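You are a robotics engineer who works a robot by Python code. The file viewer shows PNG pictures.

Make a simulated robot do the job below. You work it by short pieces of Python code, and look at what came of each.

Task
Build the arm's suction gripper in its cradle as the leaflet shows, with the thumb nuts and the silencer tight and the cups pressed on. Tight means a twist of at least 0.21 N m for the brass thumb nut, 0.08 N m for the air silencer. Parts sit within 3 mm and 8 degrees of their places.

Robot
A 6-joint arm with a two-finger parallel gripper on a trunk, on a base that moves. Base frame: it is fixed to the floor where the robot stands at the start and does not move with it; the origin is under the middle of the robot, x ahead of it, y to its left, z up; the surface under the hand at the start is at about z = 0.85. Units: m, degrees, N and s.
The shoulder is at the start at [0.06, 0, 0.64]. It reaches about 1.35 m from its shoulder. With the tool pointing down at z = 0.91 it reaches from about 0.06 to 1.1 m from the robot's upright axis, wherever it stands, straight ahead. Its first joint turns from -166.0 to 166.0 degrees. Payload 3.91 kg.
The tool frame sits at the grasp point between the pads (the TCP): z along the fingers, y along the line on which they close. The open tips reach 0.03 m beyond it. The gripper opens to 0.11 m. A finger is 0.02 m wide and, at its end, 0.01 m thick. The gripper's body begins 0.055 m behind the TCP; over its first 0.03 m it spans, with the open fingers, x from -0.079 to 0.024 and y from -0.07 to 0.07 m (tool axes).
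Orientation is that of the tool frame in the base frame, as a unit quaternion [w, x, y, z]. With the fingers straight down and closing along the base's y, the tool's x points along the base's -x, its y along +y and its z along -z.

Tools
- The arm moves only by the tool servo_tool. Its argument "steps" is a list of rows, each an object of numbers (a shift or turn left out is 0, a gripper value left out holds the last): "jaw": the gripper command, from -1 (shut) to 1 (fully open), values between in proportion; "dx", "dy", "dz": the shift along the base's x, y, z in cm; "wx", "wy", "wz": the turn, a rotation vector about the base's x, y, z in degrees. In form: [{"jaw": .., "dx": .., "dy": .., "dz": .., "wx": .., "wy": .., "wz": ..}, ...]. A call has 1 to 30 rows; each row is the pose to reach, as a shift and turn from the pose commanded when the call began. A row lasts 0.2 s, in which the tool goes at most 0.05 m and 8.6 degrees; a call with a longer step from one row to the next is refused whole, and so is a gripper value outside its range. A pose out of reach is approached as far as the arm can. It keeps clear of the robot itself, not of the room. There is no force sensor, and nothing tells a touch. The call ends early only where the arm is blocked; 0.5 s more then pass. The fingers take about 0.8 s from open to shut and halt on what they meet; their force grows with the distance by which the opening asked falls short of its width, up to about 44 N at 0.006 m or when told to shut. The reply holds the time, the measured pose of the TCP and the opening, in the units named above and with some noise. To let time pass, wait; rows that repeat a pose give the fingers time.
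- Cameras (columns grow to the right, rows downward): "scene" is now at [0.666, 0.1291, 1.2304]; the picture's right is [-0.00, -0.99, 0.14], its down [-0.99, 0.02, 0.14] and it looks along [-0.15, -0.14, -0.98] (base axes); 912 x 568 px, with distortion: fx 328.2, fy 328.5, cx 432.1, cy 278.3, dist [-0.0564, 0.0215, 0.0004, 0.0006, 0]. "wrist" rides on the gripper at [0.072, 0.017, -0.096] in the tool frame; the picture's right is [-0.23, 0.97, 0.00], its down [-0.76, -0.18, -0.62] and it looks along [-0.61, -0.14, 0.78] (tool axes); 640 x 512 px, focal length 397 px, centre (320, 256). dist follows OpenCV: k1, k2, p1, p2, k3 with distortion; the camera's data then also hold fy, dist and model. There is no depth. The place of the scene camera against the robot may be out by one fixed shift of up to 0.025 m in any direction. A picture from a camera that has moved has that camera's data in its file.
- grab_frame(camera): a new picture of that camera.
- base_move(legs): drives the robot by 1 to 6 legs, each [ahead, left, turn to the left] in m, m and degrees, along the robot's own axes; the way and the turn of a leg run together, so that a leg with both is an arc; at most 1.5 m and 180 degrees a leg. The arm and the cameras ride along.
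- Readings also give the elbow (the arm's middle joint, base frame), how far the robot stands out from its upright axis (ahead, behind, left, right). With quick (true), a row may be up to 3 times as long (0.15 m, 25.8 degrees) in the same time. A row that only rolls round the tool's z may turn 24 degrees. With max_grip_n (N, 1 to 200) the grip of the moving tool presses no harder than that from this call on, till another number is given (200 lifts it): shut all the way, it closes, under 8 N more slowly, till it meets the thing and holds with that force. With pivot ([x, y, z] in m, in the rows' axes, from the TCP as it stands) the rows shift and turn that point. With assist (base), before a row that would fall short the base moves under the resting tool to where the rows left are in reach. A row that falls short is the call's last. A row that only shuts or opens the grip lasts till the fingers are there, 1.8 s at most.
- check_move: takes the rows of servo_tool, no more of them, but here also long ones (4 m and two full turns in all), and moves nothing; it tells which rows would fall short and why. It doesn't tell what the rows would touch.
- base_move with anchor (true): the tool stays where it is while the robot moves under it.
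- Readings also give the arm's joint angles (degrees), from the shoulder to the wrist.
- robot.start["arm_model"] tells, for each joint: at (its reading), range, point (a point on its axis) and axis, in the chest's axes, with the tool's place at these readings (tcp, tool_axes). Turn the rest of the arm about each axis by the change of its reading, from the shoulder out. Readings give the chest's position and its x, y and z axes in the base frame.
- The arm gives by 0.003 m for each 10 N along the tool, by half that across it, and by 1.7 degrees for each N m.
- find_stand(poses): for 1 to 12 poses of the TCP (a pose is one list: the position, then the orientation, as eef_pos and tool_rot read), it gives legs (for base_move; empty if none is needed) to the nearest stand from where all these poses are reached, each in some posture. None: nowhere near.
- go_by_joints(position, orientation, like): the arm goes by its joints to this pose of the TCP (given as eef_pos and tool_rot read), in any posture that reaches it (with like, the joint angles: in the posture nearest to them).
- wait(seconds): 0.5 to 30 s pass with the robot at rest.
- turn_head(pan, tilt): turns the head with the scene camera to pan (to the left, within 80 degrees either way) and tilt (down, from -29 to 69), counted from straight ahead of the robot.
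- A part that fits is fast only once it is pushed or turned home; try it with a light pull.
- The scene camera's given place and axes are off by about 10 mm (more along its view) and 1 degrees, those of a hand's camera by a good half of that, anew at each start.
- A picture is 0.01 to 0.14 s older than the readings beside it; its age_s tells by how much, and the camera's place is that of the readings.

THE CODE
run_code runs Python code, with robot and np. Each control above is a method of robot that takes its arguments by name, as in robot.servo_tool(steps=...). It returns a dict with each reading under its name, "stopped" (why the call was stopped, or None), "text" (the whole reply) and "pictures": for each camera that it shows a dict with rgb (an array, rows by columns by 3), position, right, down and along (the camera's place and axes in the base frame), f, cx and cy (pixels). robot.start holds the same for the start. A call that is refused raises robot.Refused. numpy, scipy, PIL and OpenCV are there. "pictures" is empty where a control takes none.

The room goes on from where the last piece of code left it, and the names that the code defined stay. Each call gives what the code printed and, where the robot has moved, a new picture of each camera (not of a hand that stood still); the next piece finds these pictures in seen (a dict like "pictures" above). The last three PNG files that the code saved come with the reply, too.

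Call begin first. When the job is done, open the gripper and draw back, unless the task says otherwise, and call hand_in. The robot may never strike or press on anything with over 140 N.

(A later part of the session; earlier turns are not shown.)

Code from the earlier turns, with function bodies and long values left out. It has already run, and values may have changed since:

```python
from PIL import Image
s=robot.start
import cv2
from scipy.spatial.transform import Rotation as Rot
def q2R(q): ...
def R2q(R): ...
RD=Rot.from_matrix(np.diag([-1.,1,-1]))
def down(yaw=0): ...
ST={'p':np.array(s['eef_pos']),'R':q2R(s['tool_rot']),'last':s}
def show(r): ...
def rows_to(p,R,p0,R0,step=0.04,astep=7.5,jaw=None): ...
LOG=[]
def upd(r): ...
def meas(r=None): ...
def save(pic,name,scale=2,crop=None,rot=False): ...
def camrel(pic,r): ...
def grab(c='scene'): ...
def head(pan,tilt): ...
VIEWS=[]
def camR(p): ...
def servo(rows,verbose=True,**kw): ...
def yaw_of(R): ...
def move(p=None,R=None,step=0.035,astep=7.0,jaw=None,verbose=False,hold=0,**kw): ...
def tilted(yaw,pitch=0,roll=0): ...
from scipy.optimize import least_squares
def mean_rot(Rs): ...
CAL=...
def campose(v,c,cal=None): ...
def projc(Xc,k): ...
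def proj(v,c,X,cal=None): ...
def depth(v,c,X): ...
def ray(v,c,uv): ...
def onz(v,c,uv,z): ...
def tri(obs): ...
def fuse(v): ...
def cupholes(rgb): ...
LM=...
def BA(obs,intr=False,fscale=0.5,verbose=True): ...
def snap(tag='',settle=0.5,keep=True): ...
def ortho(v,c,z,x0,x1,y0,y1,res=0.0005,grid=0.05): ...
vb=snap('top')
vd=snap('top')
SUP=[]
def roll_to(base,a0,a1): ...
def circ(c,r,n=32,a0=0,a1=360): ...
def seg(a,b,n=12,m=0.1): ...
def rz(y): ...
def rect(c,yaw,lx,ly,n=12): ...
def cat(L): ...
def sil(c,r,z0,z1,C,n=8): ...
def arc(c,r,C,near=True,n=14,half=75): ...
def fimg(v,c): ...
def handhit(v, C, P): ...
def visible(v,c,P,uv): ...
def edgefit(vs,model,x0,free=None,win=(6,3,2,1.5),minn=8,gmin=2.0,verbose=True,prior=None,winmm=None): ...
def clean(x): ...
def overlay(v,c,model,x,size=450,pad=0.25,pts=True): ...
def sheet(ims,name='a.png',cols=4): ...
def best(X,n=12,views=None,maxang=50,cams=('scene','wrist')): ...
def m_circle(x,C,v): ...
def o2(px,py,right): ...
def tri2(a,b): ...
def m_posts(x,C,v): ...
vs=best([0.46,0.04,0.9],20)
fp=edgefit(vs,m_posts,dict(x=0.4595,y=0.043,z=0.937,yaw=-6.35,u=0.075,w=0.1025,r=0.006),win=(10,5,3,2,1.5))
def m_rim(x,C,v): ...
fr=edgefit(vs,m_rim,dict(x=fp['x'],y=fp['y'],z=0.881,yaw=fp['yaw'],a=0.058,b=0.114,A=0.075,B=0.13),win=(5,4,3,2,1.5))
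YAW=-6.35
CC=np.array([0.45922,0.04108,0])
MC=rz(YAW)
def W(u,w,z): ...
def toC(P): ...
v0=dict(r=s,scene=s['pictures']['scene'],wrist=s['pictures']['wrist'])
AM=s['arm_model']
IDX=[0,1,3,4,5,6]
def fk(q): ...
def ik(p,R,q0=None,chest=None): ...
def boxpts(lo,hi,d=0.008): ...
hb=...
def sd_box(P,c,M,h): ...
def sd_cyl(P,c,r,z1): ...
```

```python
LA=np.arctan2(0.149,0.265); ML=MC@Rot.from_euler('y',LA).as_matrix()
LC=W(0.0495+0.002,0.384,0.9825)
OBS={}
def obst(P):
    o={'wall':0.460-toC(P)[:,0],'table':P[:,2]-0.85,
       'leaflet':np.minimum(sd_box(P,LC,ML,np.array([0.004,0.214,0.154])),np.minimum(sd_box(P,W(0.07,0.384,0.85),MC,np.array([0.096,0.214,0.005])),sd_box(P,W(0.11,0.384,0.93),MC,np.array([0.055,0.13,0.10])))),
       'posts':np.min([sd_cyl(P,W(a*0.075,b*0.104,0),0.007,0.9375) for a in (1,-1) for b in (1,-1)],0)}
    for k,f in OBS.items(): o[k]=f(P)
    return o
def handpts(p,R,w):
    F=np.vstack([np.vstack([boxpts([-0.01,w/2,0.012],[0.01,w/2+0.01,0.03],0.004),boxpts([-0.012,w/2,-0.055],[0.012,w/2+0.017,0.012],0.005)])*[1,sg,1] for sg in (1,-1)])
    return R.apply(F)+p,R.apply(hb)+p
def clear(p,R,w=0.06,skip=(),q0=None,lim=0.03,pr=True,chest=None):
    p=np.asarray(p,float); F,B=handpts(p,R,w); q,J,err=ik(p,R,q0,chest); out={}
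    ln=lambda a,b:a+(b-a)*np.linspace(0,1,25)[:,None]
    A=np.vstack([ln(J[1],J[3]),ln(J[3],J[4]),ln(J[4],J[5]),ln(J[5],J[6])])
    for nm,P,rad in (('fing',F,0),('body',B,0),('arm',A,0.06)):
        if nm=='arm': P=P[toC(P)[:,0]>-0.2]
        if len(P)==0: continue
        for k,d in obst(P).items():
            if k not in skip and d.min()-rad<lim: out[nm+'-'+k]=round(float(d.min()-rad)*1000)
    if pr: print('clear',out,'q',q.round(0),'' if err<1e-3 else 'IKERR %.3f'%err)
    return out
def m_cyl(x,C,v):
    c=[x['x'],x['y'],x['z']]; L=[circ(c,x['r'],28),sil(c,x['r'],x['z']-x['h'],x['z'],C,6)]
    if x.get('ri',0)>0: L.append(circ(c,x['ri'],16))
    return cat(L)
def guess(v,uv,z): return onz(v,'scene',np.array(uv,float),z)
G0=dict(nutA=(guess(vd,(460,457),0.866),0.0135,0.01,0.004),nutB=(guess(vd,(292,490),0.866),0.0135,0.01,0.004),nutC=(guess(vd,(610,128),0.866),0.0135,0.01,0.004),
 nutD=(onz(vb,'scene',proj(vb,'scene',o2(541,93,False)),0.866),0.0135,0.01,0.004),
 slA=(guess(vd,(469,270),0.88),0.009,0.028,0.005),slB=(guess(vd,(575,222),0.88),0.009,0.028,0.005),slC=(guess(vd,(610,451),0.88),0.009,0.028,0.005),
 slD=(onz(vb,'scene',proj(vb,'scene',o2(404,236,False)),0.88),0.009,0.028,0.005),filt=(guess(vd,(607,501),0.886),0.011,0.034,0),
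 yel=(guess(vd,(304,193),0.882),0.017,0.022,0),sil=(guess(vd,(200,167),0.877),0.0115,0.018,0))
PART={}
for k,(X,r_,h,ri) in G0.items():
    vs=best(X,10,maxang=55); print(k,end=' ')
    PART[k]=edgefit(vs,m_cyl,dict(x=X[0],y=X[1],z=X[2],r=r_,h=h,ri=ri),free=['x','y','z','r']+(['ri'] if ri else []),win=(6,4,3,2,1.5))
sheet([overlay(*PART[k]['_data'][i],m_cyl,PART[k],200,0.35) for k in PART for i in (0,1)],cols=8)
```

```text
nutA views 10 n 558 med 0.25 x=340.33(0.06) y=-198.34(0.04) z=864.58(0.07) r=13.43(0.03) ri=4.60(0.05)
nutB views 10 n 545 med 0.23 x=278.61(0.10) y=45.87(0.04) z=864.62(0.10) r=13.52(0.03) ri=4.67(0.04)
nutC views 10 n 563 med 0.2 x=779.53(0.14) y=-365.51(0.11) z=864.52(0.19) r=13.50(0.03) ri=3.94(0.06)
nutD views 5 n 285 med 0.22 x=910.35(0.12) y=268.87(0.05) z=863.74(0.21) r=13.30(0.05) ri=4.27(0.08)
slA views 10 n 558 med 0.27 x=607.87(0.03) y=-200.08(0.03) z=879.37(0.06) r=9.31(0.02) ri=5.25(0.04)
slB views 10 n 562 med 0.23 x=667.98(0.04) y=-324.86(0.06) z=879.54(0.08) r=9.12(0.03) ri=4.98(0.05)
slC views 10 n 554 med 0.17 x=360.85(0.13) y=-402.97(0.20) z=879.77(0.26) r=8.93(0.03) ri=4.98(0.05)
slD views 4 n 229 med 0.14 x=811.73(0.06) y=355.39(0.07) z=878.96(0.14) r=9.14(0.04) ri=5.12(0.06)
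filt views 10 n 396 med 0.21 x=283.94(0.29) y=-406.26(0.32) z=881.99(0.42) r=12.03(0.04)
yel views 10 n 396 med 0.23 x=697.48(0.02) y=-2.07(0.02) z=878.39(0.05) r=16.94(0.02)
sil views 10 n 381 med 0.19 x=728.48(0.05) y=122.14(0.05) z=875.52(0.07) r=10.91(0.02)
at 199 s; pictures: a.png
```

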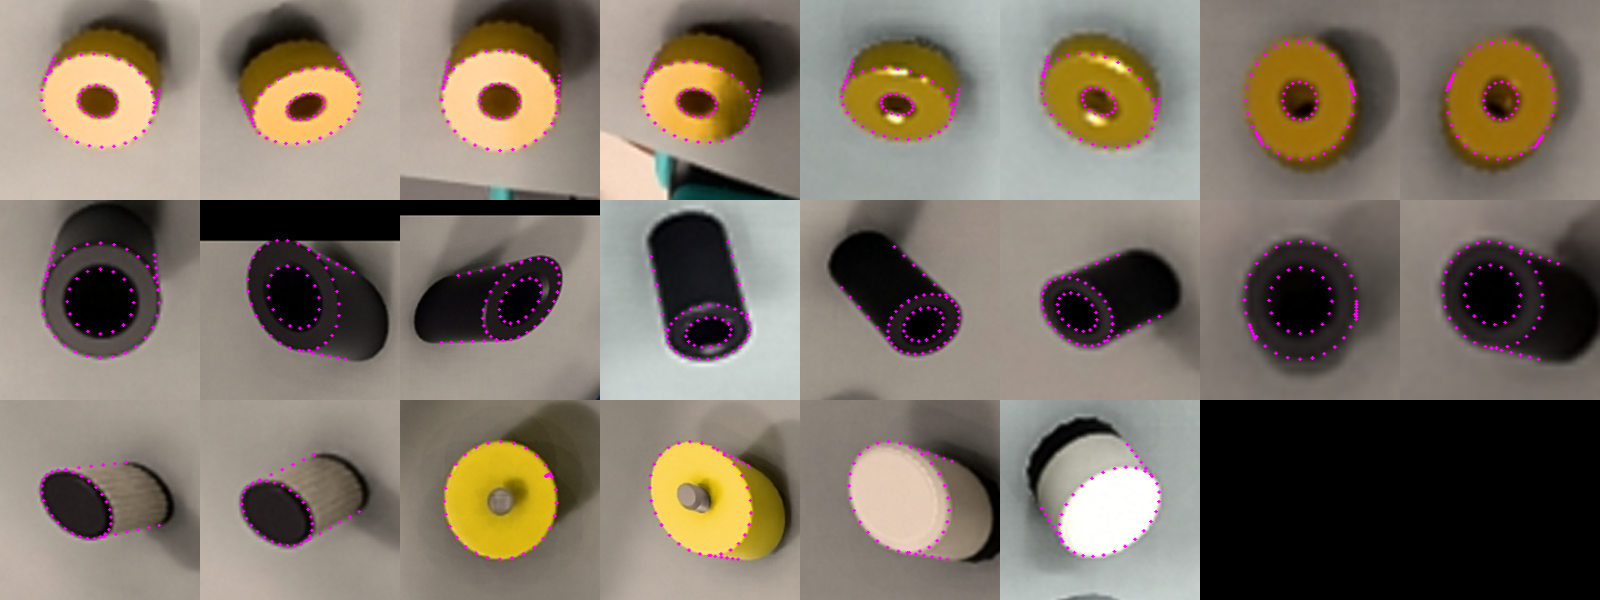

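```python
for k,f in PART.items():
    OBS[k]=(lambda f:(lambda P:sd_cyl(P,np.array([f['x'],f['y']]),f['r'],f['z']+(0.008 if f['r']>0.016 else 0))))(clean(f))
for i in range(4):
    OBS['cup%d'%i]=(lambda c:(lambda P:sd_cyl(P,c,0.02,0.896)))(LM['cup%d'%i].copy())
OBS['block']=lambda P:sd_box(P,np.array([0.603,-0.435,0.865]),rz(-20),np.array([0.025,0.056,0.016]))
def go(p,R,w=None,**kw):
    # straight move with a clearance check along the way
    w=ST['last']['width'] if w is None else w
    p=np.array(p,float); p0,R0=ST['p'].copy(),ST['R']; rv=(R*R0.inv()).as_rotvec(); worst={}
    n=int(max(np.linalg.norm(p-p0)/0.03,np.linalg.norm(rv)/0.2))+1; skip=kw.pop('skip',()); mn=kw.pop('mn',4)
    for a in np.linspace(0,1,n+1)[1:]:
        for k,d in clear(p0+(p-p0)*a,Rot.from_rotvec(rv*a)*R0,w,skip,pr=False,lim=0.02).items(): worst[k]=min(worst.get(k,99),d)
    if worst: print('min clear',worst)
    if any(d<mn for d in worst.values()): raise RuntimeError('too close')
    return move(p,R,**kw)
n0=len(VIEWS)
go([0.70,-0.25,1.0],tilted(-20)); snap('plate')
go([0.75,-0.27,0.98],tilted(-80.5)); snap('plate')
go([0.783,-0.254,0.96],tilted(-80.5)); v=snap('plate')
```

```text
at 206 s; pictures: scene, wrist
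```

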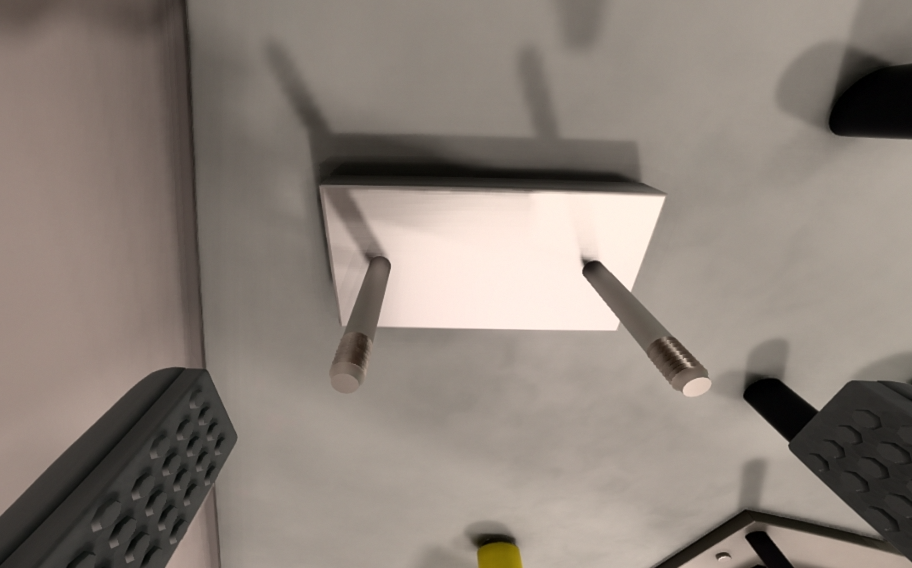

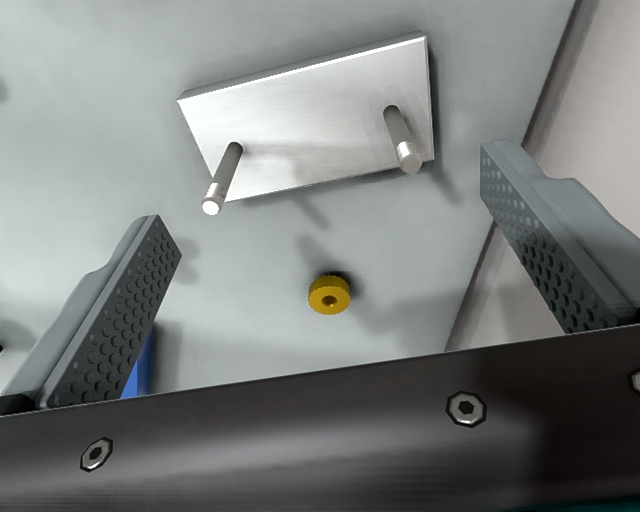

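```python
a,_=tri([(v,'scene',(346,383)),(v,'wrist',(411,164))]); b,_=tri([(v,'scene',(697,387)),(v,'wrist',(211,208))]); print(a,b,np.linalg.norm(a-b))
for u1,u2 in [((320,186),(435,160)),((666,195),(226,201)),((618,330),(178,100)),((344,327),(427,36))]: print(tri([(v,'scene',u1),(v,'wrist',u2)]))
print('fingers',[v['R'].inv().apply(tri([(v,'scene',u1),(v,'wrist',u2)])[0]-v['p'])*1000 for u1,u2 in [((237,437),(481,146)),((206,370),(481,196)),((789,446),(159,215)),((847,383),(182,256))]])
def m_plate(x,C,v):
    M=rz(x['yaw']); c=np.array([x['x'],x['y'],x['z']]); L=[rect(c,x['yaw'],x['a'],x['b'],14)]
    for sg in (1,-1):
        q=c+M@np.array([0,sg*x['d'],0]); L+=[sil(q,x['r'],x['z']+0.004,x['z']+x['h']-0.016,C,10),circ(q+[0,0,x['h']],x['rt'],12)]
    return cat(L)
c=(a+b)/2; yw=np.degrees(np.arctan2((a-b)[1],(a-b)[0]))-90
vs=[(u,c_) for u in VIEWS[n0:] for c_ in ('scene','wrist')]
PL=edgefit(vs,m_plate,dict(x=c[0],y=c[1],z=0.8615,yaw=yw,a=0.055,b=0.111,d=np.linalg.norm(a-b)/2,r=0.0035,h=c[2]-0.8615,rt=0.0025),win=(6,4,3,2,1.5))
sheet([overlay(u,c_,m_plate,PL,500,0.1) for u,c_ in PL['_data'][-3:]],cols=3)
```

```text
[ 0.8148 -0.2453  0.9198] [ 0.7404 -0.2582  0.9206] 0.07551441428142049
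(array([ 0.8371, -0.2702,  0.8666]), array([0.0006, 0.0006]))
(array([ 0.7287, -0.2876,  0.8661]), array([0.0009, 0.0009]))
(array([ 0.7186, -0.234 ,  0.8659]), array([0.0006, 0.0006]))
(array([ 0.8273, -0.2153,  0.8659]), array([0.0011, 0.0011]))
fingers [array([ 9.1037, 55.9845, 29.4167]), array([-9.3793, 56.0843, 29.3053]), array([  9.1498, -55.33  ,  29.3885]), array([ -9.2835, -54.825 ,  28.8885])]
views 6 n 650 med 0.17 x=777.55(0.01) y=-251.86(0.01) z=865.21(0.04) yaw=-80.58(0.02) a=55.69(0.04) b=111.33(0.06) d=37.97(0.01) r=3.72(0.01) h=55.09(0.05) rt=2.96(0.01)
at 206 s; pictures: a.png
```

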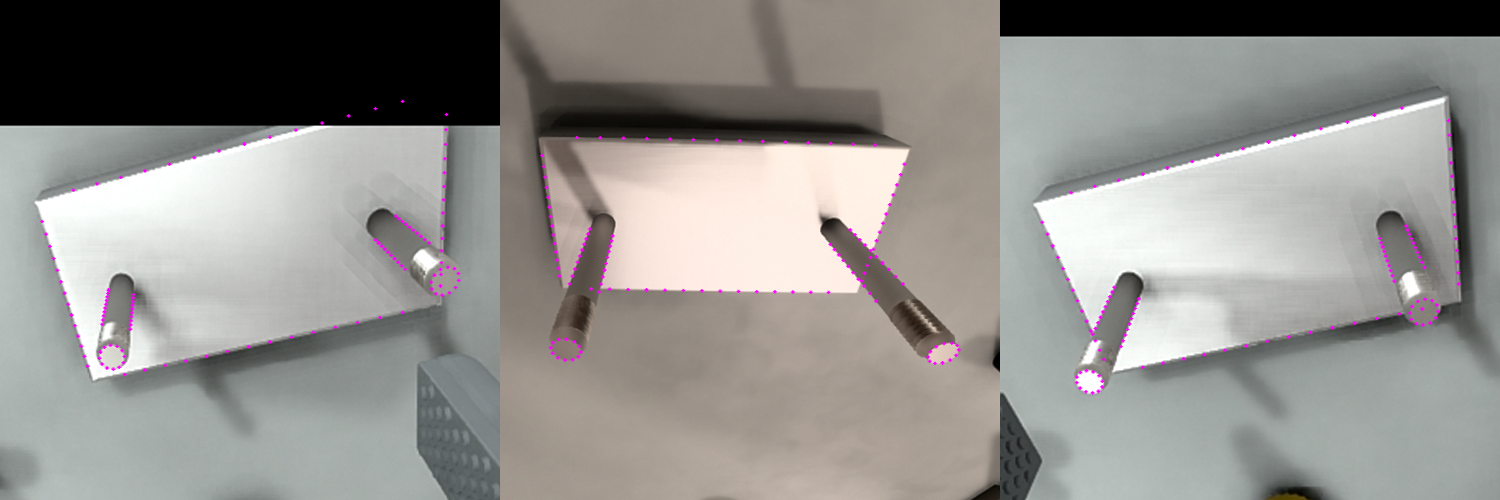

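```python
def now(settle=0):
    if settle: upd(robot.wait(seconds=settle))
    v=dict(scene=grab('scene')); fuse(v); return v['p'],v['R']
def fine(p,R,tol=0.00015,atol=0.06,n=4,pr=True,axes=(1,1,1)):
    p=np.array(p,float)
    for i in range(n+1):
        a,Ra=now(0.5); e=(p-a)*axes; er=(R*Ra.inv()).as_rotvec(degrees=True)
        if (np.abs(e).max()<tol and np.abs(er).max()<atol) or i==n: break
        move(ST['p']+e,Rot.from_rotvec(er,degrees=True)*ST['R'])
    if pr: print('fine',i,'err mm',(e*1000).round(2),'deg',er.round(2),'cmd-act',((ST['p']-a)*1000).round(2))
    return a,Ra
def jaw_for(w): return float(np.clip(w/0.11*2-1,-1,1))
def grip(jaw,n=None,hold=0):
    kw={} if n is None else dict(max_grip_n=n)
    r=servo([dict(jaw=float(jaw))]*(1+hold),verbose=False,**kw); print('width',r['width']); return r
Rg=tilted(PL['yaw']); pg=np.array([PL['x'],PL['y'],0.91])-Rg.apply([0,0.0004,0])
go([pg[0],pg[1],0.96],Rg); fine([pg[0],pg[1],0.96],Rg)
go(pg,Rg,step=0.015); fine(pg,Rg)
```

```text
fine 4 err mm [ 0.55 -0.07  0.33] deg [ 0.2   0.02 -0.2 ] cmd-act [1.8  0.38 1.79]
fine 4 err mm [0.28 0.31 0.4 ] deg [-0.06 -0.27 -0.2 ] cmd-act [1.55 0.17 1.7 ]
at 217 s; pictures: scene, wrist
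```

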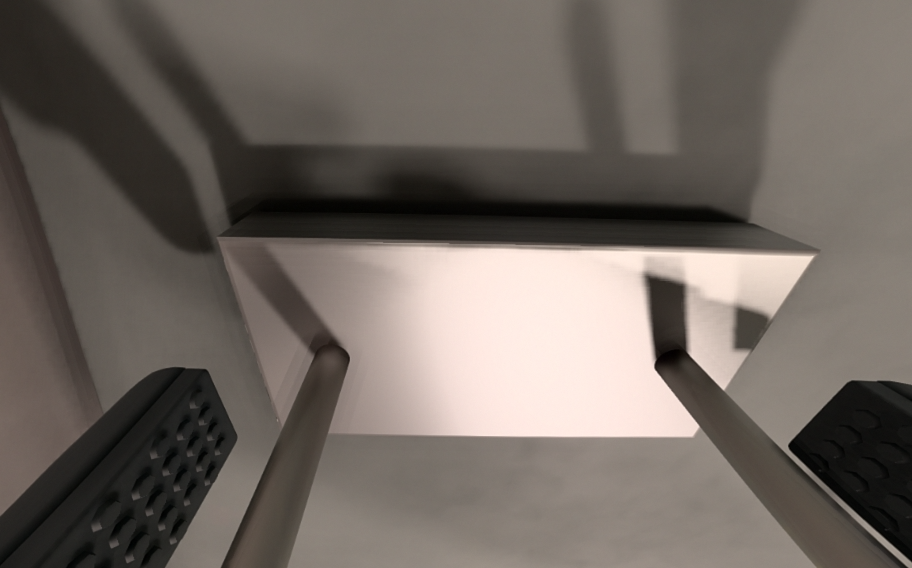

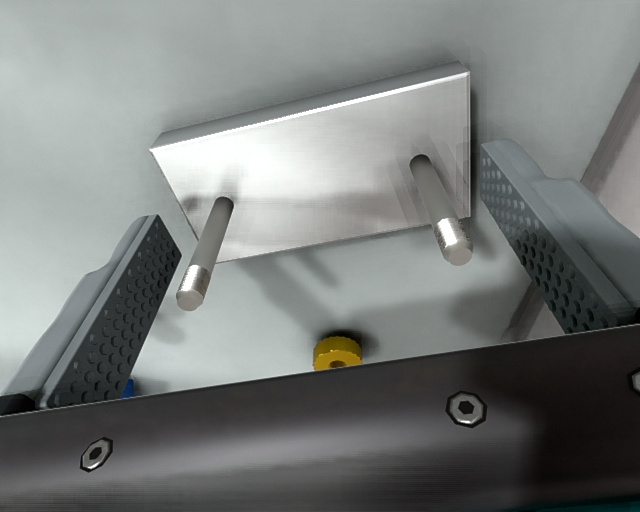

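```python
def rep(tag):
    a,Ra=now(0.5); print(tag,'act-goal',((a-pg)*1000).round(2),(Ra*Rg.inv()).as_rotvec(degrees=True).round(2),'cmd-goal',((ST['p']-pg)*1000).round(2),(ST['R']*Rg.inv()).as_rotvec(degrees=True).round(2))
rep('start'); rep('wait')
for i in range(4): move(); rep('zero')
for i in range(5): move(ST['p']+[0.0002,0,0]); rep('+x')
for i in range(5): move(ST['p']-[0.0002,0,0]); rep('-x')
for i in range(3): move(hold=5); rep('hold')
```

```text
start act-goal [-0.28 -0.31 -0.4 ] [0.06 0.27 0.2 ] cmd-goal [ 1.27 -0.14  1.3 ] [ 0.15 -0.13  0.22]
wait act-goal [-0.28 -0.31 -0.4 ] [0.06 0.27 0.2 ] cmd-goal [ 1.27 -0.14  1.3 ] [ 0.15 -0.13  0.22]
zero act-goal [-0.27 -0.31 -0.4 ] [0.06 0.27 0.19] cmd-goal [ 1.27 -0.14  1.3 ] [ 0.15 -0.13  0.22]
zero act-goal [-0.28 -0.31 -0.4 ] [0.06 0.27 0.2 ] cmd-goal [ 1.27 -0.14  1.3 ] [ 0.15 -0.13  0.22]
zero act-goal [-0.27 -0.31 -0.4 ] [0.06 0.27 0.19] cmd-goal [ 1.27 -0.14  1.3 ] [ 0.15 -0.13  0.22]
zero act-goal [-0.27 -0.31 -0.4 ] [0.06 0.27 0.19] cmd-goal [ 1.27 -0.14  1.3 ] [ 0.15 -0.13  0.22]
+x act-goal [-0.27 -0.31 -0.4 ] [0.06 0.27 0.19] cmd-goal [ 1.47 -0.14  1.3 ] [ 0.15 -0.13  0.22]
+x act-goal [ 0.52 -0.21  0.  ] [0.06 0.28 0.2 ] cmd-goal [ 1.67 -0.14  1.3 ] [ 0.15 -0.13  0.22]
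+x act-goal [ 0.52 -0.22  0.  ] [0.06 0.27 0.2 ] cmd-goal [ 1.87 -0.14  1.3 ] [ 0.15 -0.13  0.22]
+x act-goal [ 0.52 -0.22  0.1 ] [0.06 0.27 0.2 ] cmd-goal [ 2.07 -0.14  1.3 ] [ 0.15 -0.13  0.22]
+x act-goal [ 1.23 -0.11 -0.5 ] [0.06 0.27 0.19] cmd-goal [ 2.27 -0.14  1.3 ] [ 0.15 -0.13  0.22]
-x act-goal [ 1.22 -0.12 -0.5 ] [0.06 0.27 0.2 ] cmd-goal [ 2.07 -0.14  1.3 ] [ 0.15 -0.13  0.22]
-x act-goal [ 1.23 -0.11 -0.5 ] [0.06 0.27 0.19] cmd-goal [ 1.87 -0.14  1.3 ] [ 0.15 -0.13  0.22]
-x act-goal [ 0.82 -0.31 -0.5 ] [0.06 0.28 0.2 ] cmd-goal [ 1.67 -0.14  1.3 ] [ 0.15 -0.13  0.22]
-x act-goal [ 0.73 -0.31 -0.5 ] [0.06 0.27 0.19] cmd-goal [ 1.47 -0.14  1.3 ] [ 0.15 -0.13  0.22]
-x act-goal [ 0.72 -0.32 -0.5 ] [0.06 0.27 0.2 ] cmd-goal [ 1.27 -0.14  1.3 ] [ 0.15 -0.13  0.22]
hold act-goal [ 0.72 -0.32 -0.5 ] [0.06 0.27 0.2 ] cmd-goal [ 1.27 -0.14  1.3 ] [ 0.15 -0.13  0.22]
hold act-goal [ 0.72 -0.31 -0.5 ] [0.06 0.27 0.2 ] cmd-goal [ 1.27 -0.14  1.3 ] [ 0.15 -0.13  0.22]
hold act-goal [ 0.73 -0.31 -0.5 ] [0.06 0.27 0.19] cmd-goal [ 1.27 -0.14  1.3 ] [ 0.15 -0.13  0.22]
at 235 s; pictures: scene, wrist
```

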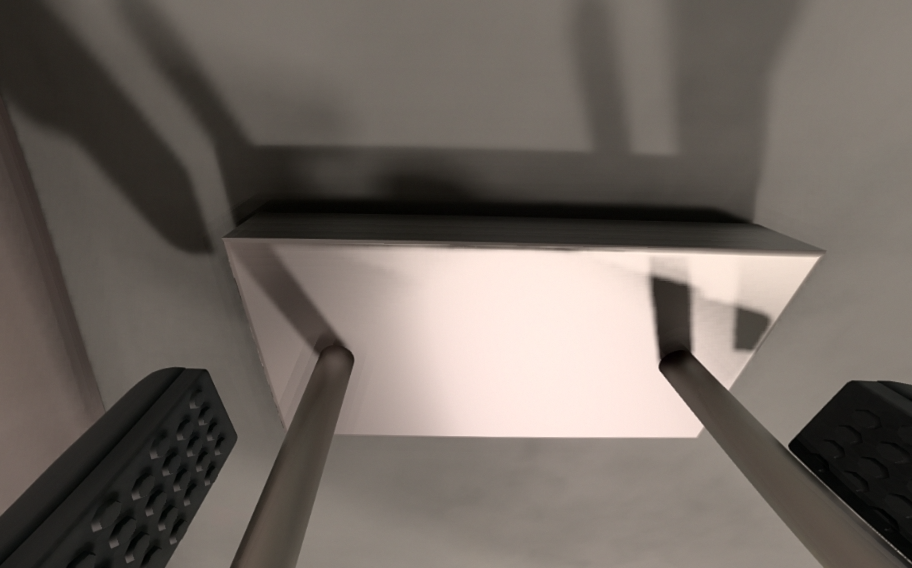

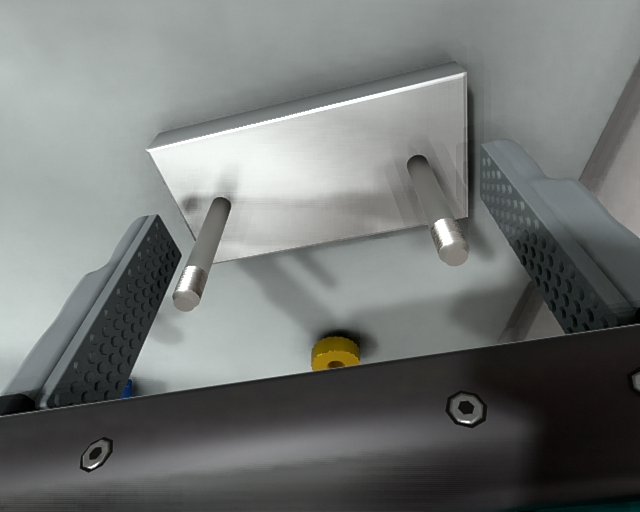

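```python
move(ST['p']-[0.0005,0,0])
grip(jaw_for(0.092)); grip(-1,44)
v1=snap('g',keep=False)
move(ST['p']+[0,0,0.03],step=0.01); v2=snap('g',keep=False)
def posed(local,tool=False):
    def m(x,C,v):
        Rm=Rot.from_euler('xyz',[x.get('tx',0),x.get('ty',0),x['yaw']],degrees=True).as_matrix(); o=np.array([x['x'],x['y'],x['z']])
        if tool:
            T=(v['R']*RD).as_matrix(); Rm=T@Rm; o=v['p']+T@o
        out=local(x,(C-o)@Rm,v); return (out[0]@Rm.T+o,out[1]@Rm.T)+tuple(out[2:])
    return m
def l_plate(x,C,v):
    L=[rect([0,0,0],0,0.0557,0.1114,14)]
    for sg in (1,-1):
        q=np.array([0,sg*0.038,0]); L+=[sil(q,0.00372,0.002,0.038,C,10),circ(q+[0,0,0.0551],0.00296,12)]
    return cat(L)
def both(*vs): return [(u,c_) for u in vs for c_ in ('scene','wrist')]
def to_hand(v,X,yaw=0,Rp=None):
    T=v['R']*RD; o=T.inv().apply(np.array(X)-v['p']); e=(T.inv()*(Rp or Rot.from_euler('z',yaw,degrees=True))).as_euler('xyz',degrees=True)
    return dict(x=o[0],y=o[1],z=o[2],tx=e[0],ty=e[1],yaw=e[2])
h0=to_hand(v1,[PL['x'],PL['y'],PL['z']],PL['yaw']); print(h0)
mh=posed(l_plate,True)
H=edgefit(both(v1),mh,h0); H=edgefit(both(v2),mh,clean(H))
sheet([overlay(u,c_,mh,H,500,0.1) for u,c_ in both(v2)],cols=2)
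```

```text
width 0.092
width 0.0831
{'x': np.float64(-0.0004585514121346866), 'y': np.float64(0.0012435704208409559), 'z': np.float64(-0.04475928277390044), 'tx': np.float64(0.2833088147003095), 'ty': np.float64(-0.20079894393953487), 'yaw': np.float64(-0.2425447807814937)}
views 2 n 193 med 0.29 x=-0.45(0.03) y=0.42(0.02) z=-44.65(0.03) tx=0.24(0.03) ty=-0.23(0.06) yaw=-0.25(0.04)
views 2 n 191 med 0.32 x=-0.49(0.04) y=0.36(0.03) z=-44.71(0.05) tx=0.17(0.05) ty=-0.14(0.09) yaw=-0.25(0.05)
at 239 s; pictures: scene, wrist, a.png
```

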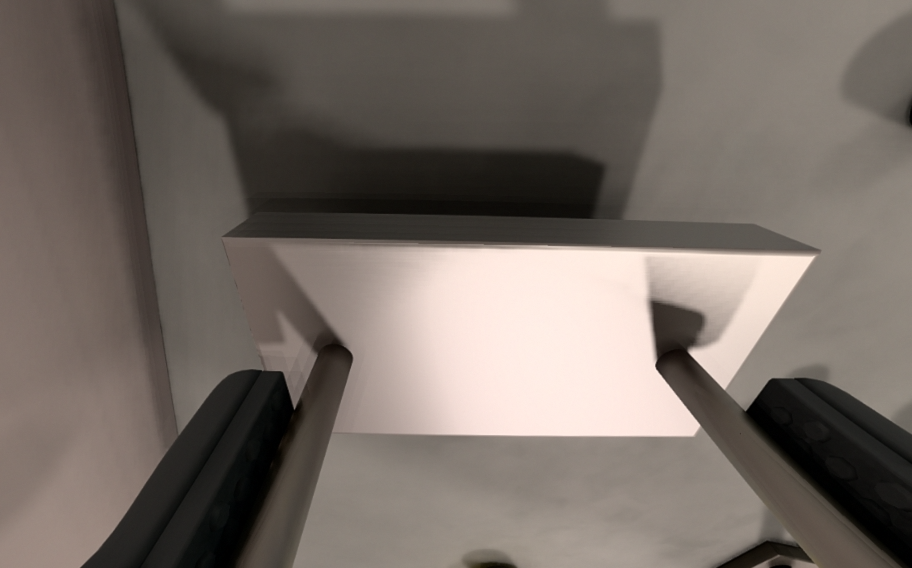

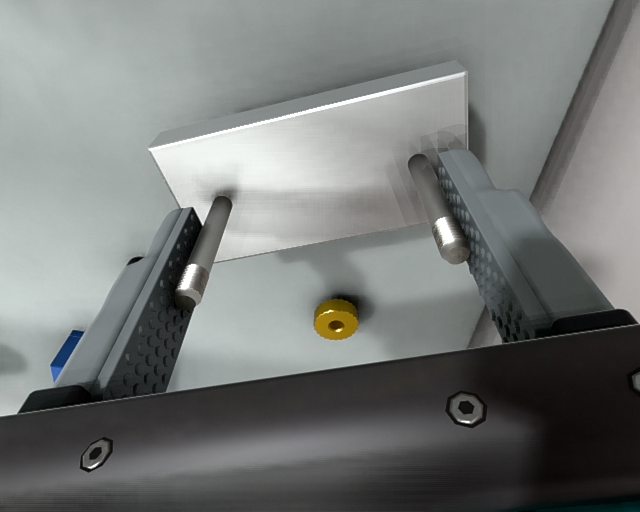

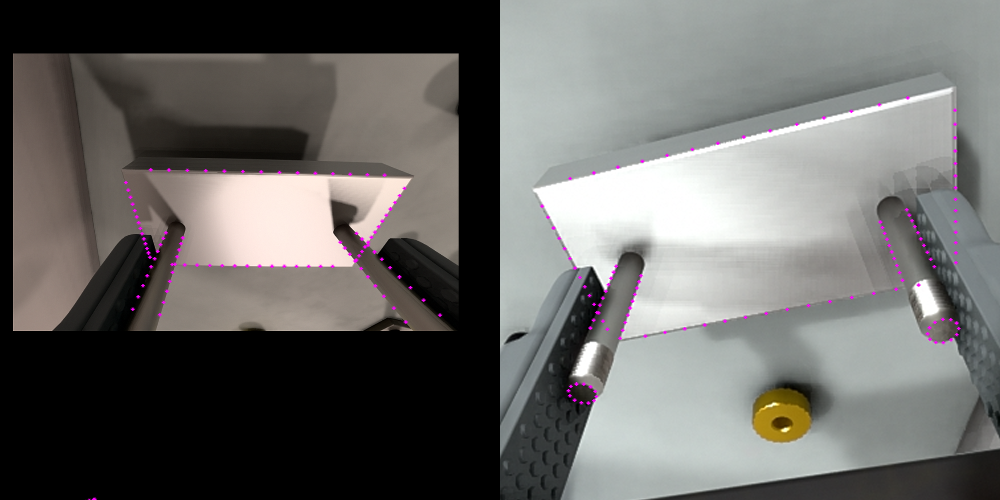

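```python
def Hrot(H): return Rot.from_euler('xyz',[H.get('tx',0),H.get('ty',0),H['yaw']],degrees=True)
def tool_for(H,X,yaw):
    T=Rot.from_euler('z',yaw,degrees=True)*Hrot(H).inv()
    return np.array(X)-T.apply([H['x'],H['y'],H['z']]),T*RD
def part_at(H,p,R,ref=(0,0,0)):
    T=R*RD; Rp=T*Hrot(H)
    return p+T.apply([H['x'],H['y'],H['z']])+Rp.apply(ref),Rp
def align(H,X,yaw,ref=(0,0,0),tol=0.00025,ytol=0.2,ztol=0.0007,n=8,pr=True,tilt=0.35):
    # bring the held part's point ref (local) to X+ref with the part upright
    Rt=Rot.from_euler('z',yaw,degrees=True); Xt=np.array(X)+Rt.apply(ref)
    for i in range(n+1):
        a,Ra=now(0.5); Q,Rp=part_at(H,a,Ra,ref); e=Xt-Q; er=(Rt*Rp.inv()).as_rotvec(degrees=True)
        if (np.hypot(*e[:2])<tol*(1+0.1*i) and abs(e[2])<ztol and abs(er[2])<ytol and np.hypot(*er[:2])<tilt*(1+0.1*i)) or i==n: break
        g=1 if i==0 else 0.7
        w_=np.array([er[0],er[1],0])*g*(np.hypot(*er[:2])>tilt*0.8)+np.array([0,0,er[2]*g*(abs(er[2])>ytol*0.7)])
        dR=Rot.from_rotvec(w_,degrees=True); d=e*g-(dR.apply(Q-a)-(Q-a))
        move(ST['p']+d,dR*ST['R'])
    if pr: print('align',i,'err mm',(e*1000).round(2),'deg',er.round(2),'cmd-act',((ST['p']-a)*1000).round(2))
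    return e,er
def state(H,X,yaw,ref=(0,0,0),settle=0.5,tag=''):
    Rt=Rot.from_euler('z',yaw,degrees=True); Xt=np.array(X)+Rt.apply(ref)
    a,Ra=now(settle); Q,Rp=part_at(H,a,Ra,ref)
    print(tag,'part-goal',((Q-Xt)*1000).round(2),'deg',(Rp*Rt.inv()).as_rotvec(degrees=True).round(2),'cmd-act',((ST['p']-a)*1000).round(2),'w',ST['last']['width'])
    return Q-Xt,ST['p']-a
H=clean(H)
go([0.76,-0.24,1.04],ST['R'])
go([0.6,-0.1,1.04],tilted(-45))
p,R=tool_for(H,W(0,0,0.995),YAW); go(p,R)
p,R=tool_for(H,W(0,0,0.905),YAW); go(p,R,step=0.02)
align(H,W(0,0,0.900),YAW,ref=(0,0,-0.016))
v=snap(keep=False)
H2=edgefit(both(v),mh,H)
f=edgefit(both(v),m_posts,clean(fp),free=['x','y','z','yaw'])
```

```text
align 8 err mm [-0.63  0.45 -0.23] deg [-0.12 -0.12  0.22] cmd-act [0.57 0.3  1.3 ]
views 2 n 108 med 0.37 x=-0.72(0.15) y=0.62(0.07) z=-45.74(0.14) tx=-0.25(0.10) ty=-0.01(0.30) yaw=0.06(0.15)
views 2 n 55 med 0.08 x=459.25(0.04) y=41.18(0.03) z=939.96(8.23) yaw=-6.33(0.01)
at 256 s; pictures: scene, wrist
```

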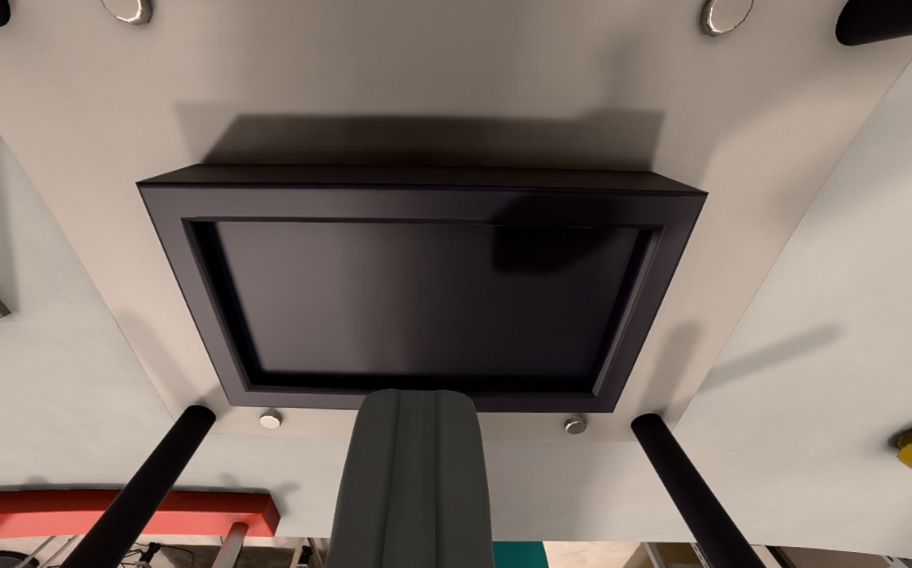

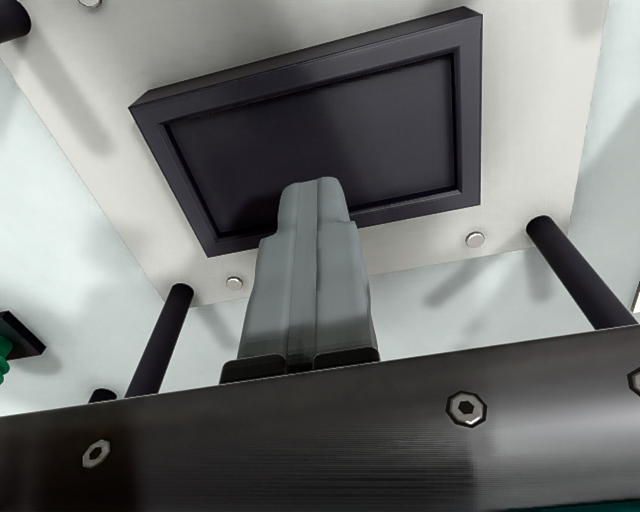

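```python
for r in LOG[-32:-14]: print(r['time_s'],r['eef_pos'],r['width'],r['stopped'], r['text'].split('\n')[-1][:80])
go([0.5,0.0,1.08],tilted(YAW)); grip(1,200)
go([0.6,-0.2,1.2],tilted(0,20)); v=snap('find')
```

```text
232.3 [0.7772, -0.2529, 0.9093] 0.1102 None head pan, tilt: [0.0, 29.0]
232.8 [0.7772, -0.2529, 0.9093] 0.1102 None head pan, tilt: [0.0, 29.0]
234.1 [0.7772, -0.253, 0.9093] 0.1102 None head pan, tilt: [0.0, 29.0]
234.6 [0.7772, -0.2529, 0.9093] 0.1102 None head pan, tilt: [0.0, 29.0]
235.2 [0.7767, -0.2528, 0.9102] 0.1102 None head pan, tilt: [0.0, 29.0]
236.0 [0.7772, -0.2529, 0.91] 0.092 None head pan, tilt: [0.0, 29.0]
237.0 [0.7766, -0.2529, 0.9101] 0.0831 None head pan, tilt: [0.0, 29.0]
237.5 [0.7767, -0.253, 0.9101] 0.0831 None head pan, tilt: [0.0, 29.0]
238.7 [0.7769, -0.2529, 0.9381] 0.0831 None head pan, tilt: [0.0, 29.0]
239.2 [0.777, -0.2529, 0.9378] 0.0831 None head pan, tilt: [0.0, 29.0]
241.1 [0.7588, -0.2402, 1.0375] 0.0005 None head pan, tilt: [0.0, 29.0]
243.0 [0.5996, -0.0992, 1.0383] 0.0005 None head pan, tilt: [0.0, 29.0]
244.8 [0.4579, 0.0409, 1.0363] 0.0005 None head pan, tilt: [0.0, 29.0]
247.0 [0.4593, 0.0407, 0.9482] 0.0005 None head pan, tilt: [0.0, 29.0]
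247.5 [0.4592, 0.0407, 0.9483] 0.0005 None head pan, tilt: [0.0, 29.0]
248.0 [0.4591, 0.0407, 0.9456] 0.0005 None head pan, tilt: [0.0, 29.0]
248.5 [0.4591, 0.0408, 0.9456] 0.0005 None head pan, tilt: [0.0, 29.0]
249.1 [0.461, 0.0422, 0.9438] 0.0005 None head pan, tilt: [0.0, 29.0]
width 0.1098
at 261 s; pictures: scene, wrist
```

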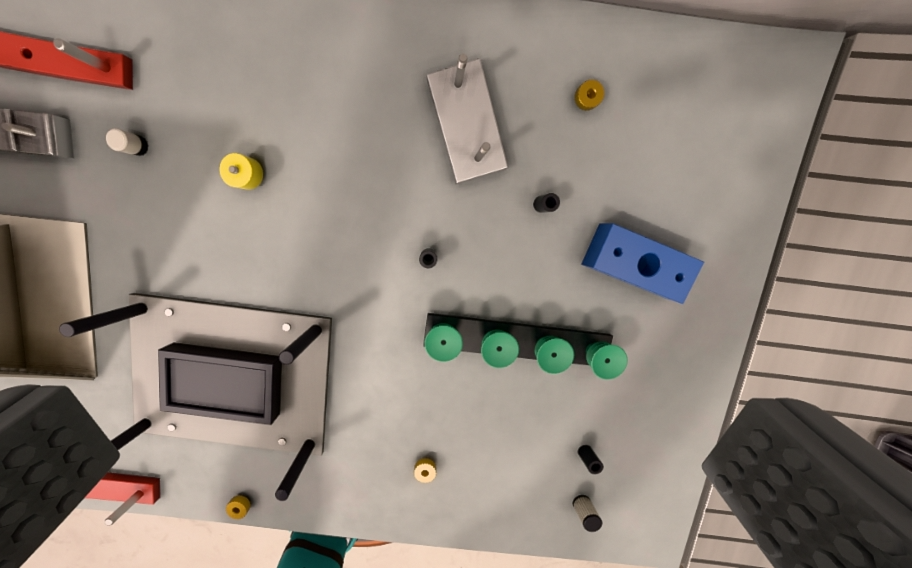

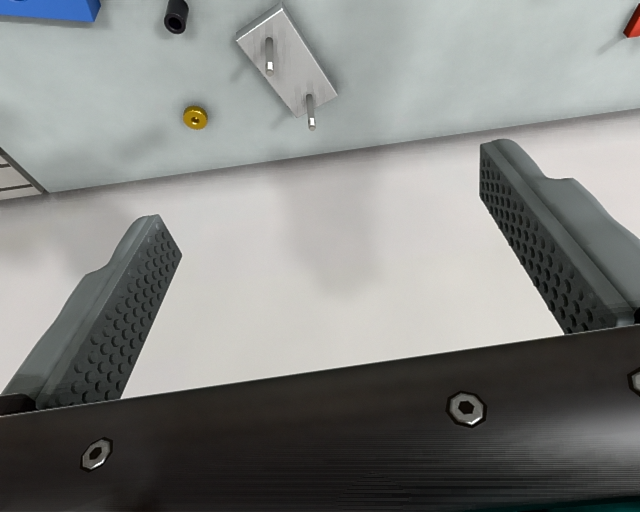

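```python
n0=len(VIEWS)-1
go([0.68,-0.23,1.0],tilted(10)); snap('plate')
go([0.72,-0.24,0.97],tilted(17)); v=snap('plate')
mw=posed(l_plate)
a=onz(VIEWS[n0],'scene',np.array([(463,59),(486,146)],float),0.9203); c=a.mean(0); yw=np.degrees(np.arctan2((a[0]-a[1])[1],(a[0]-a[1])[0]))-90
PL=edgefit(both(*VIEWS[n0:]),mw,dict(x=c[0],y=c[1],z=0.8652,yaw=yw),win=(8,5,3,2,1.5))
for k in ('nutC','slB','slA'):
    f=clean(PART[k]); edgefit(both(*VIEWS[n0:]),m_cyl,f,free=['x','y']); print(k,f['x'],f['y'])
print(toC([PL['x'],PL['y'],0]))
for off in (0,0.01,0.02):
    Rg=tilted(PL['yaw']+90); clear(np.array([PL['x'],PL['y'],0.888])+Rg.apply([off,0,0]),Rg,0.075)
```

```text
views 6 n 617 med 0.2 x=749.45(0.02) y=-239.53(0.01) z=865.06(0.04) yaw=-72.96(0.02)
views 5 n 252 med 0.39 x=779.90(0.06) y=-365.58(0.08)
nutC 0.7795273954765444 -0.3655091220762906
views 6 n 301 med 0.37 x=668.32(0.06) y=-325.07(0.07)
slB 0.6679785448644395 -0.32486372832665117
views 3 n 170 med 0.3 x=607.70(0.08) y=-200.13(0.06)
slA 0.607873839655891 -0.200079141750491
[ 0.3195 -0.2468  0.    ]
clear {'fing-table': 8, 'body-wall': 27} q [ 19.  14.   0.  92.  -0.  74. -36.] 
clear {'fing-table': 8} q [ 20.  13.   0.  93.  -0.  73. -37.] 
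clear {'fing-table': 8} q [ 20.  13.   0.  94.  -0.  73. -37.]
at 265 s; pictures: scene, wrist
```

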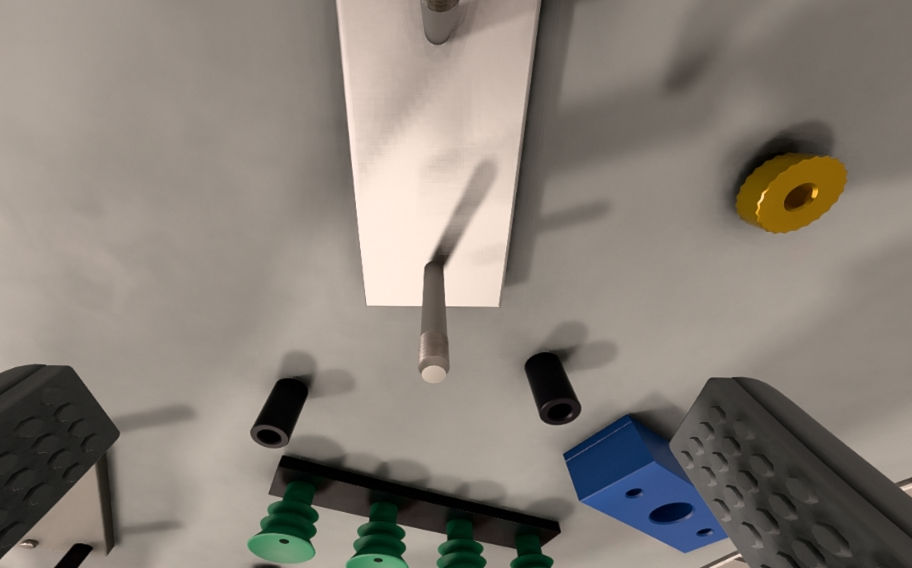

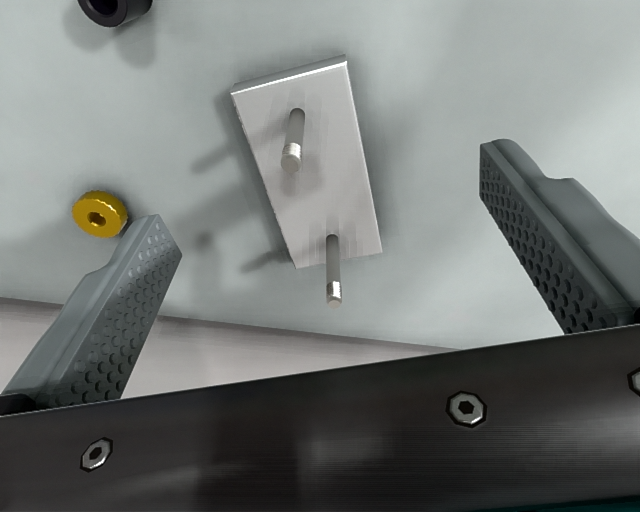

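```python
t29=np.radians(29); Ah=np.array([[np.sin(t29),0,np.cos(t29)],[0,1,0],[np.cos(t29),0,-np.sin(t29)]])
hd=boxpts([0.02,-0.037,-0.044],[0.089,0.037,0.025],0.006)@Ah+[-0.083,0,-0.13]
hb=np.vstack([boxpts([-0.03,-0.06,-0.14],[0.026,0.06,-0.055]),hd,boxpts([0.02,-0.025,-0.14],[0.098,0.05,-0.085],0.006),boxpts([0.02,-0.025,-0.14],[0.098,0.05,-0.11],0.006)])
for d,h in SUP: hb=hb[hb@d<=h+0.004]
def m_floor(x,C,v):
    P,T=rect(W(0,0,x['z']),YAW,x['a'],x['b'],12); Pc=toC(P); Cc=toC(C)
    t=(0.8808-Pc[:,2])/(Cc[2]-Pc[:,2]); Q=Pc+(Cc-Pc)*t[:,None]
    return P,T,(abs(Q[:,0])<x['a']/2-0.0015+0.002*(abs(Pc[:,0])<x['a']/2-1e-4))&(abs(Q[:,1])<x['b']/2-0.0015+0.002*(abs(Pc[:,1])<x['b']/2-1e-4))
vs=best([0.46,0.04,0.88],16,maxang=60)
for z0 in (0.872,0.875):
    ff=edgefit(vs,m_floor,dict(z=z0,a=0.0568,b=0.1128),free=['z'],win=(5,4,3,2))
ims=[]
for u,c in vs[:16:4]:
    uu=dict(u); uu[c]=dict(rgb=np.clip(u[c]['rgb'].astype(float)*2.5,0,255).astype(np.uint8)); ims.append(overlay(uu,c,m_floor,ff,450,0.1))
sheet(ims)
```

```text
views 15 n 295 med 0.25 z=875.86(0.04)
views 15 n 295 med 0.25 z=875.86(0.04)
at 265 s; pictures: a.png
```

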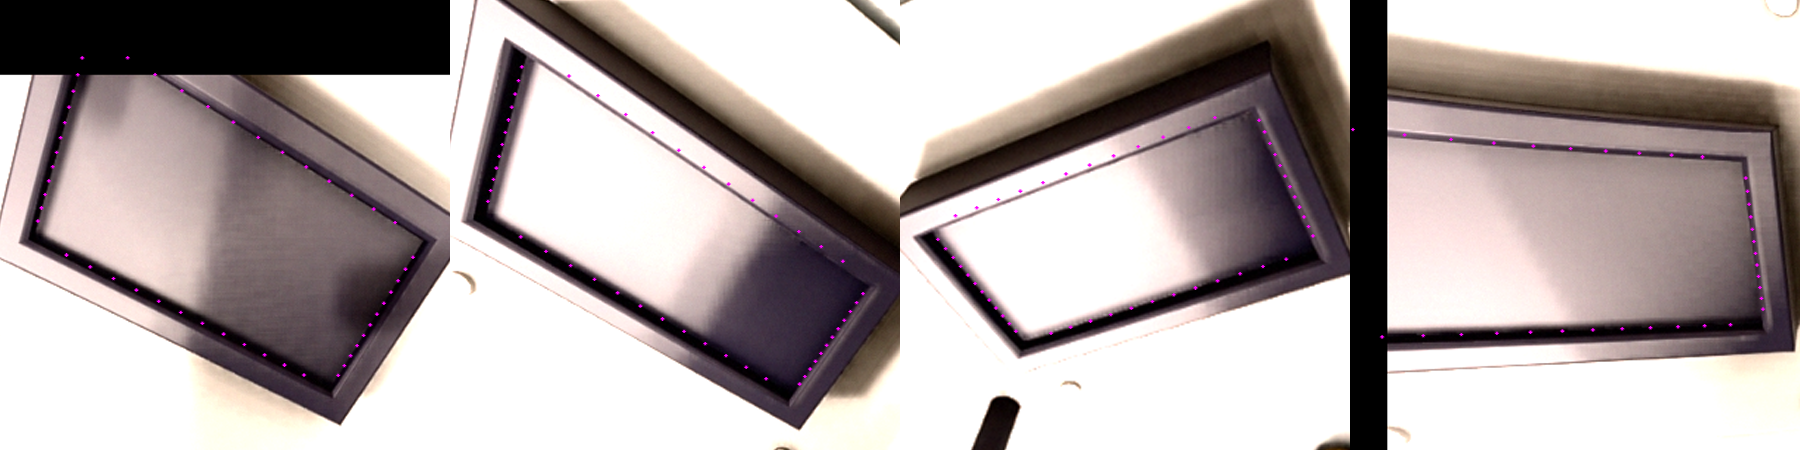

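```python
ST['hold']=None
def rows_to(p,R,p0,R0,step=0.04,astep=7.5,jaw=None):
    dp=np.array(p)-p0; rv=(R*R0.inv()).as_rotvec(degrees=True)
    n=max(np.linalg.norm(dp)/step,np.linalg.norm(rv)/astep)
    if n<=1: A=[1.0]
    else:
        m=int(np.ceil(n)); w=np.ones(m+1); w[0]=w[-1]=0.5; A=np.cumsum(w)/w.sum()
    rows=[]
    for a in A:
        d=dict(dx=dp[0]*a*100,dy=dp[1]*a*100,dz=dp[2]*a*100,wx=rv[0]*a,wy=rv[1]*a,wz=rv[2]*a)
        d={k:float(v) for k,v in d.items()}
        if jaw is not None: d['jaw']=float(jaw)
        rows.append(d)
    return rows
def move(p=None,R=None,step=None,astep=None,jaw=None,verbose=False,hold=0,**kw):
    p=ST['p'].copy() if p is None else np.array(p,float)
    R=ST['R'] if R is None else R
    step=step or (0.018 if ST['hold'] else 0.035); astep=astep or (5.0 if ST['hold'] else 7.0)
    while True:
        rows=rows_to(p,R,ST['p'],ST['R'],step,astep,jaw)
        rows=rows+[rows[-1]]*hold
        last=len(rows)<=30
        r=servo(rows[:30],verbose=verbose and last,**kw)
        if r['bad']: raise RuntimeError('move fell short: '+r['text'])
        if ST['hold'] and abs(r['width']-ST['hold'])>0.0015: raise RuntimeError('grip changed %.4f -> %.4f'%(ST['hold'],r['width']))
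        if last: return r
def grasp(n=200):
    r=grip(-1,n); r=upd(robot.wait(seconds=0.5)); ST['hold']=r['width']; print('holding',r['width']); return r
def release(w,hold=1):
    ST['hold']=None; return grip(jaw_for(w),hold=hold)
H0=dict(x=0,y=0.0004,z=0,yaw=0)
def place_tcp(p,yaw,**kw):
    kw.setdefault('tol',0.0004); kw.setdefault('ytol',0.3); kw.setdefault('n',4); return align(H0,p,yaw,**kw)
gy=PL['yaw']+90; pg=np.array([PL['x'],PL['y'],0.8867])
grip(jaw_for(0.075))
go([pg[0],pg[1],0.95],tilted(gy)); go(pg+[0,0,0.012],tilted(gy),step=0.015); place_tcp(pg+[0,0,0.012],gy)
move(ST['p']-[0,0,0.012],step=0.006); place_tcp(pg,gy,n=2)
```

```text
width 0.0746
min clear {'fing-table': 19}
align 3 err mm [ 0.27 -0.3   0.36] deg [ 0.06 -0.01 -0.15] cmd-act [ 0.59 -0.37  2.  ]
align 0 err mm [0.37 0.1  0.06] deg [ 0.06  0.   -0.15] cmd-act [0.69 0.03 1.71]
at 273 s; pictures: scene, wrist
```

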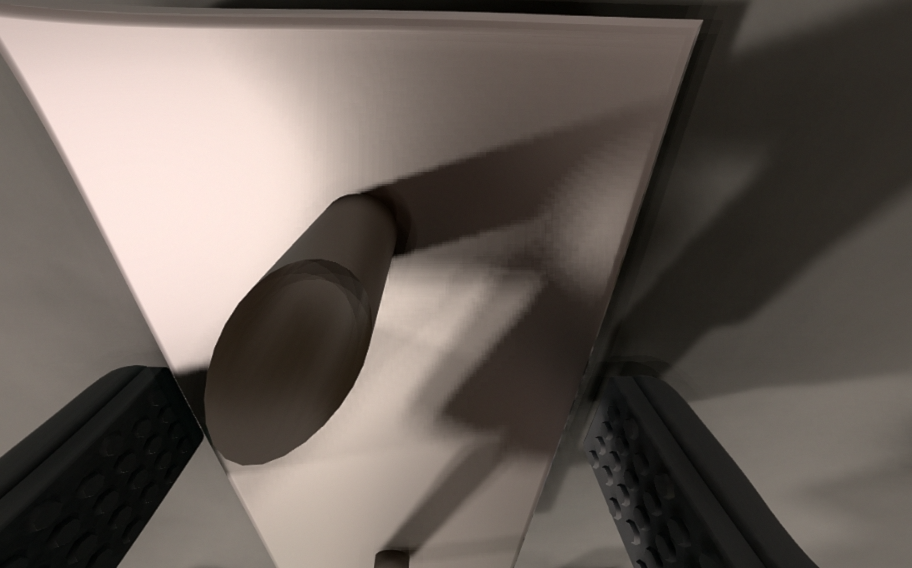

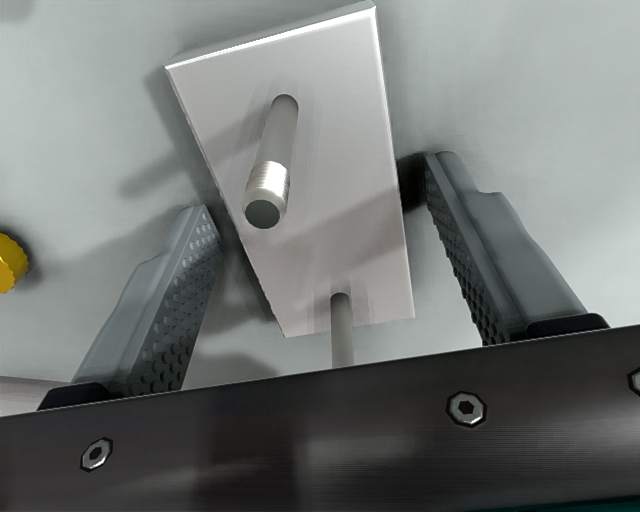

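```python
grip(jaw_for(0.062)); grasp()
v1=snap('g',keep=False)
h0=to_hand(v1,[PL['x'],PL['y'],PL['z']],PL['yaw'])
H=edgefit(both(v1),mh,h0)
move(ST['p']+[0,0,0.01],step=0.005); v2=snap('g',keep=False); H=edgefit(both(v2),mh,clean(H))
move(ST['p']+[-0.01,0.04,0]); v3=snap('g',keep=False,settle=2); H=edgefit(both(v3),mh,clean(H))
print(ST['last']['width'],(ST['p']-v3['p'])*1000)
```

```text
width 0.0618
width 0.0556
holding 0.0556
views 2 n 152 med 0.4 x=0.16(0.02) y=0.05(0.03) z=-21.16(0.05) tx=-0.17(0.05) ty=-0.24(0.07) yaw=-90.30(0.04)
views 2 n 156 med 0.25 x=0.09(0.01) y=0.16(0.01) z=-20.99(0.02) tx=-0.04(0.03) ty=-0.28(0.03) yaw=-90.18(0.02)
views 2 n 156 med 0.31 x=0.10(0.01) y=0.16(0.02) z=-21.00(0.04) tx=-0.04(0.04) ty=-0.28(0.06) yaw=-90.18(0.03)
0.0556 [ 0.6945 -0.6611  2.0858]
at 281 s; pictures: scene, wrist
```

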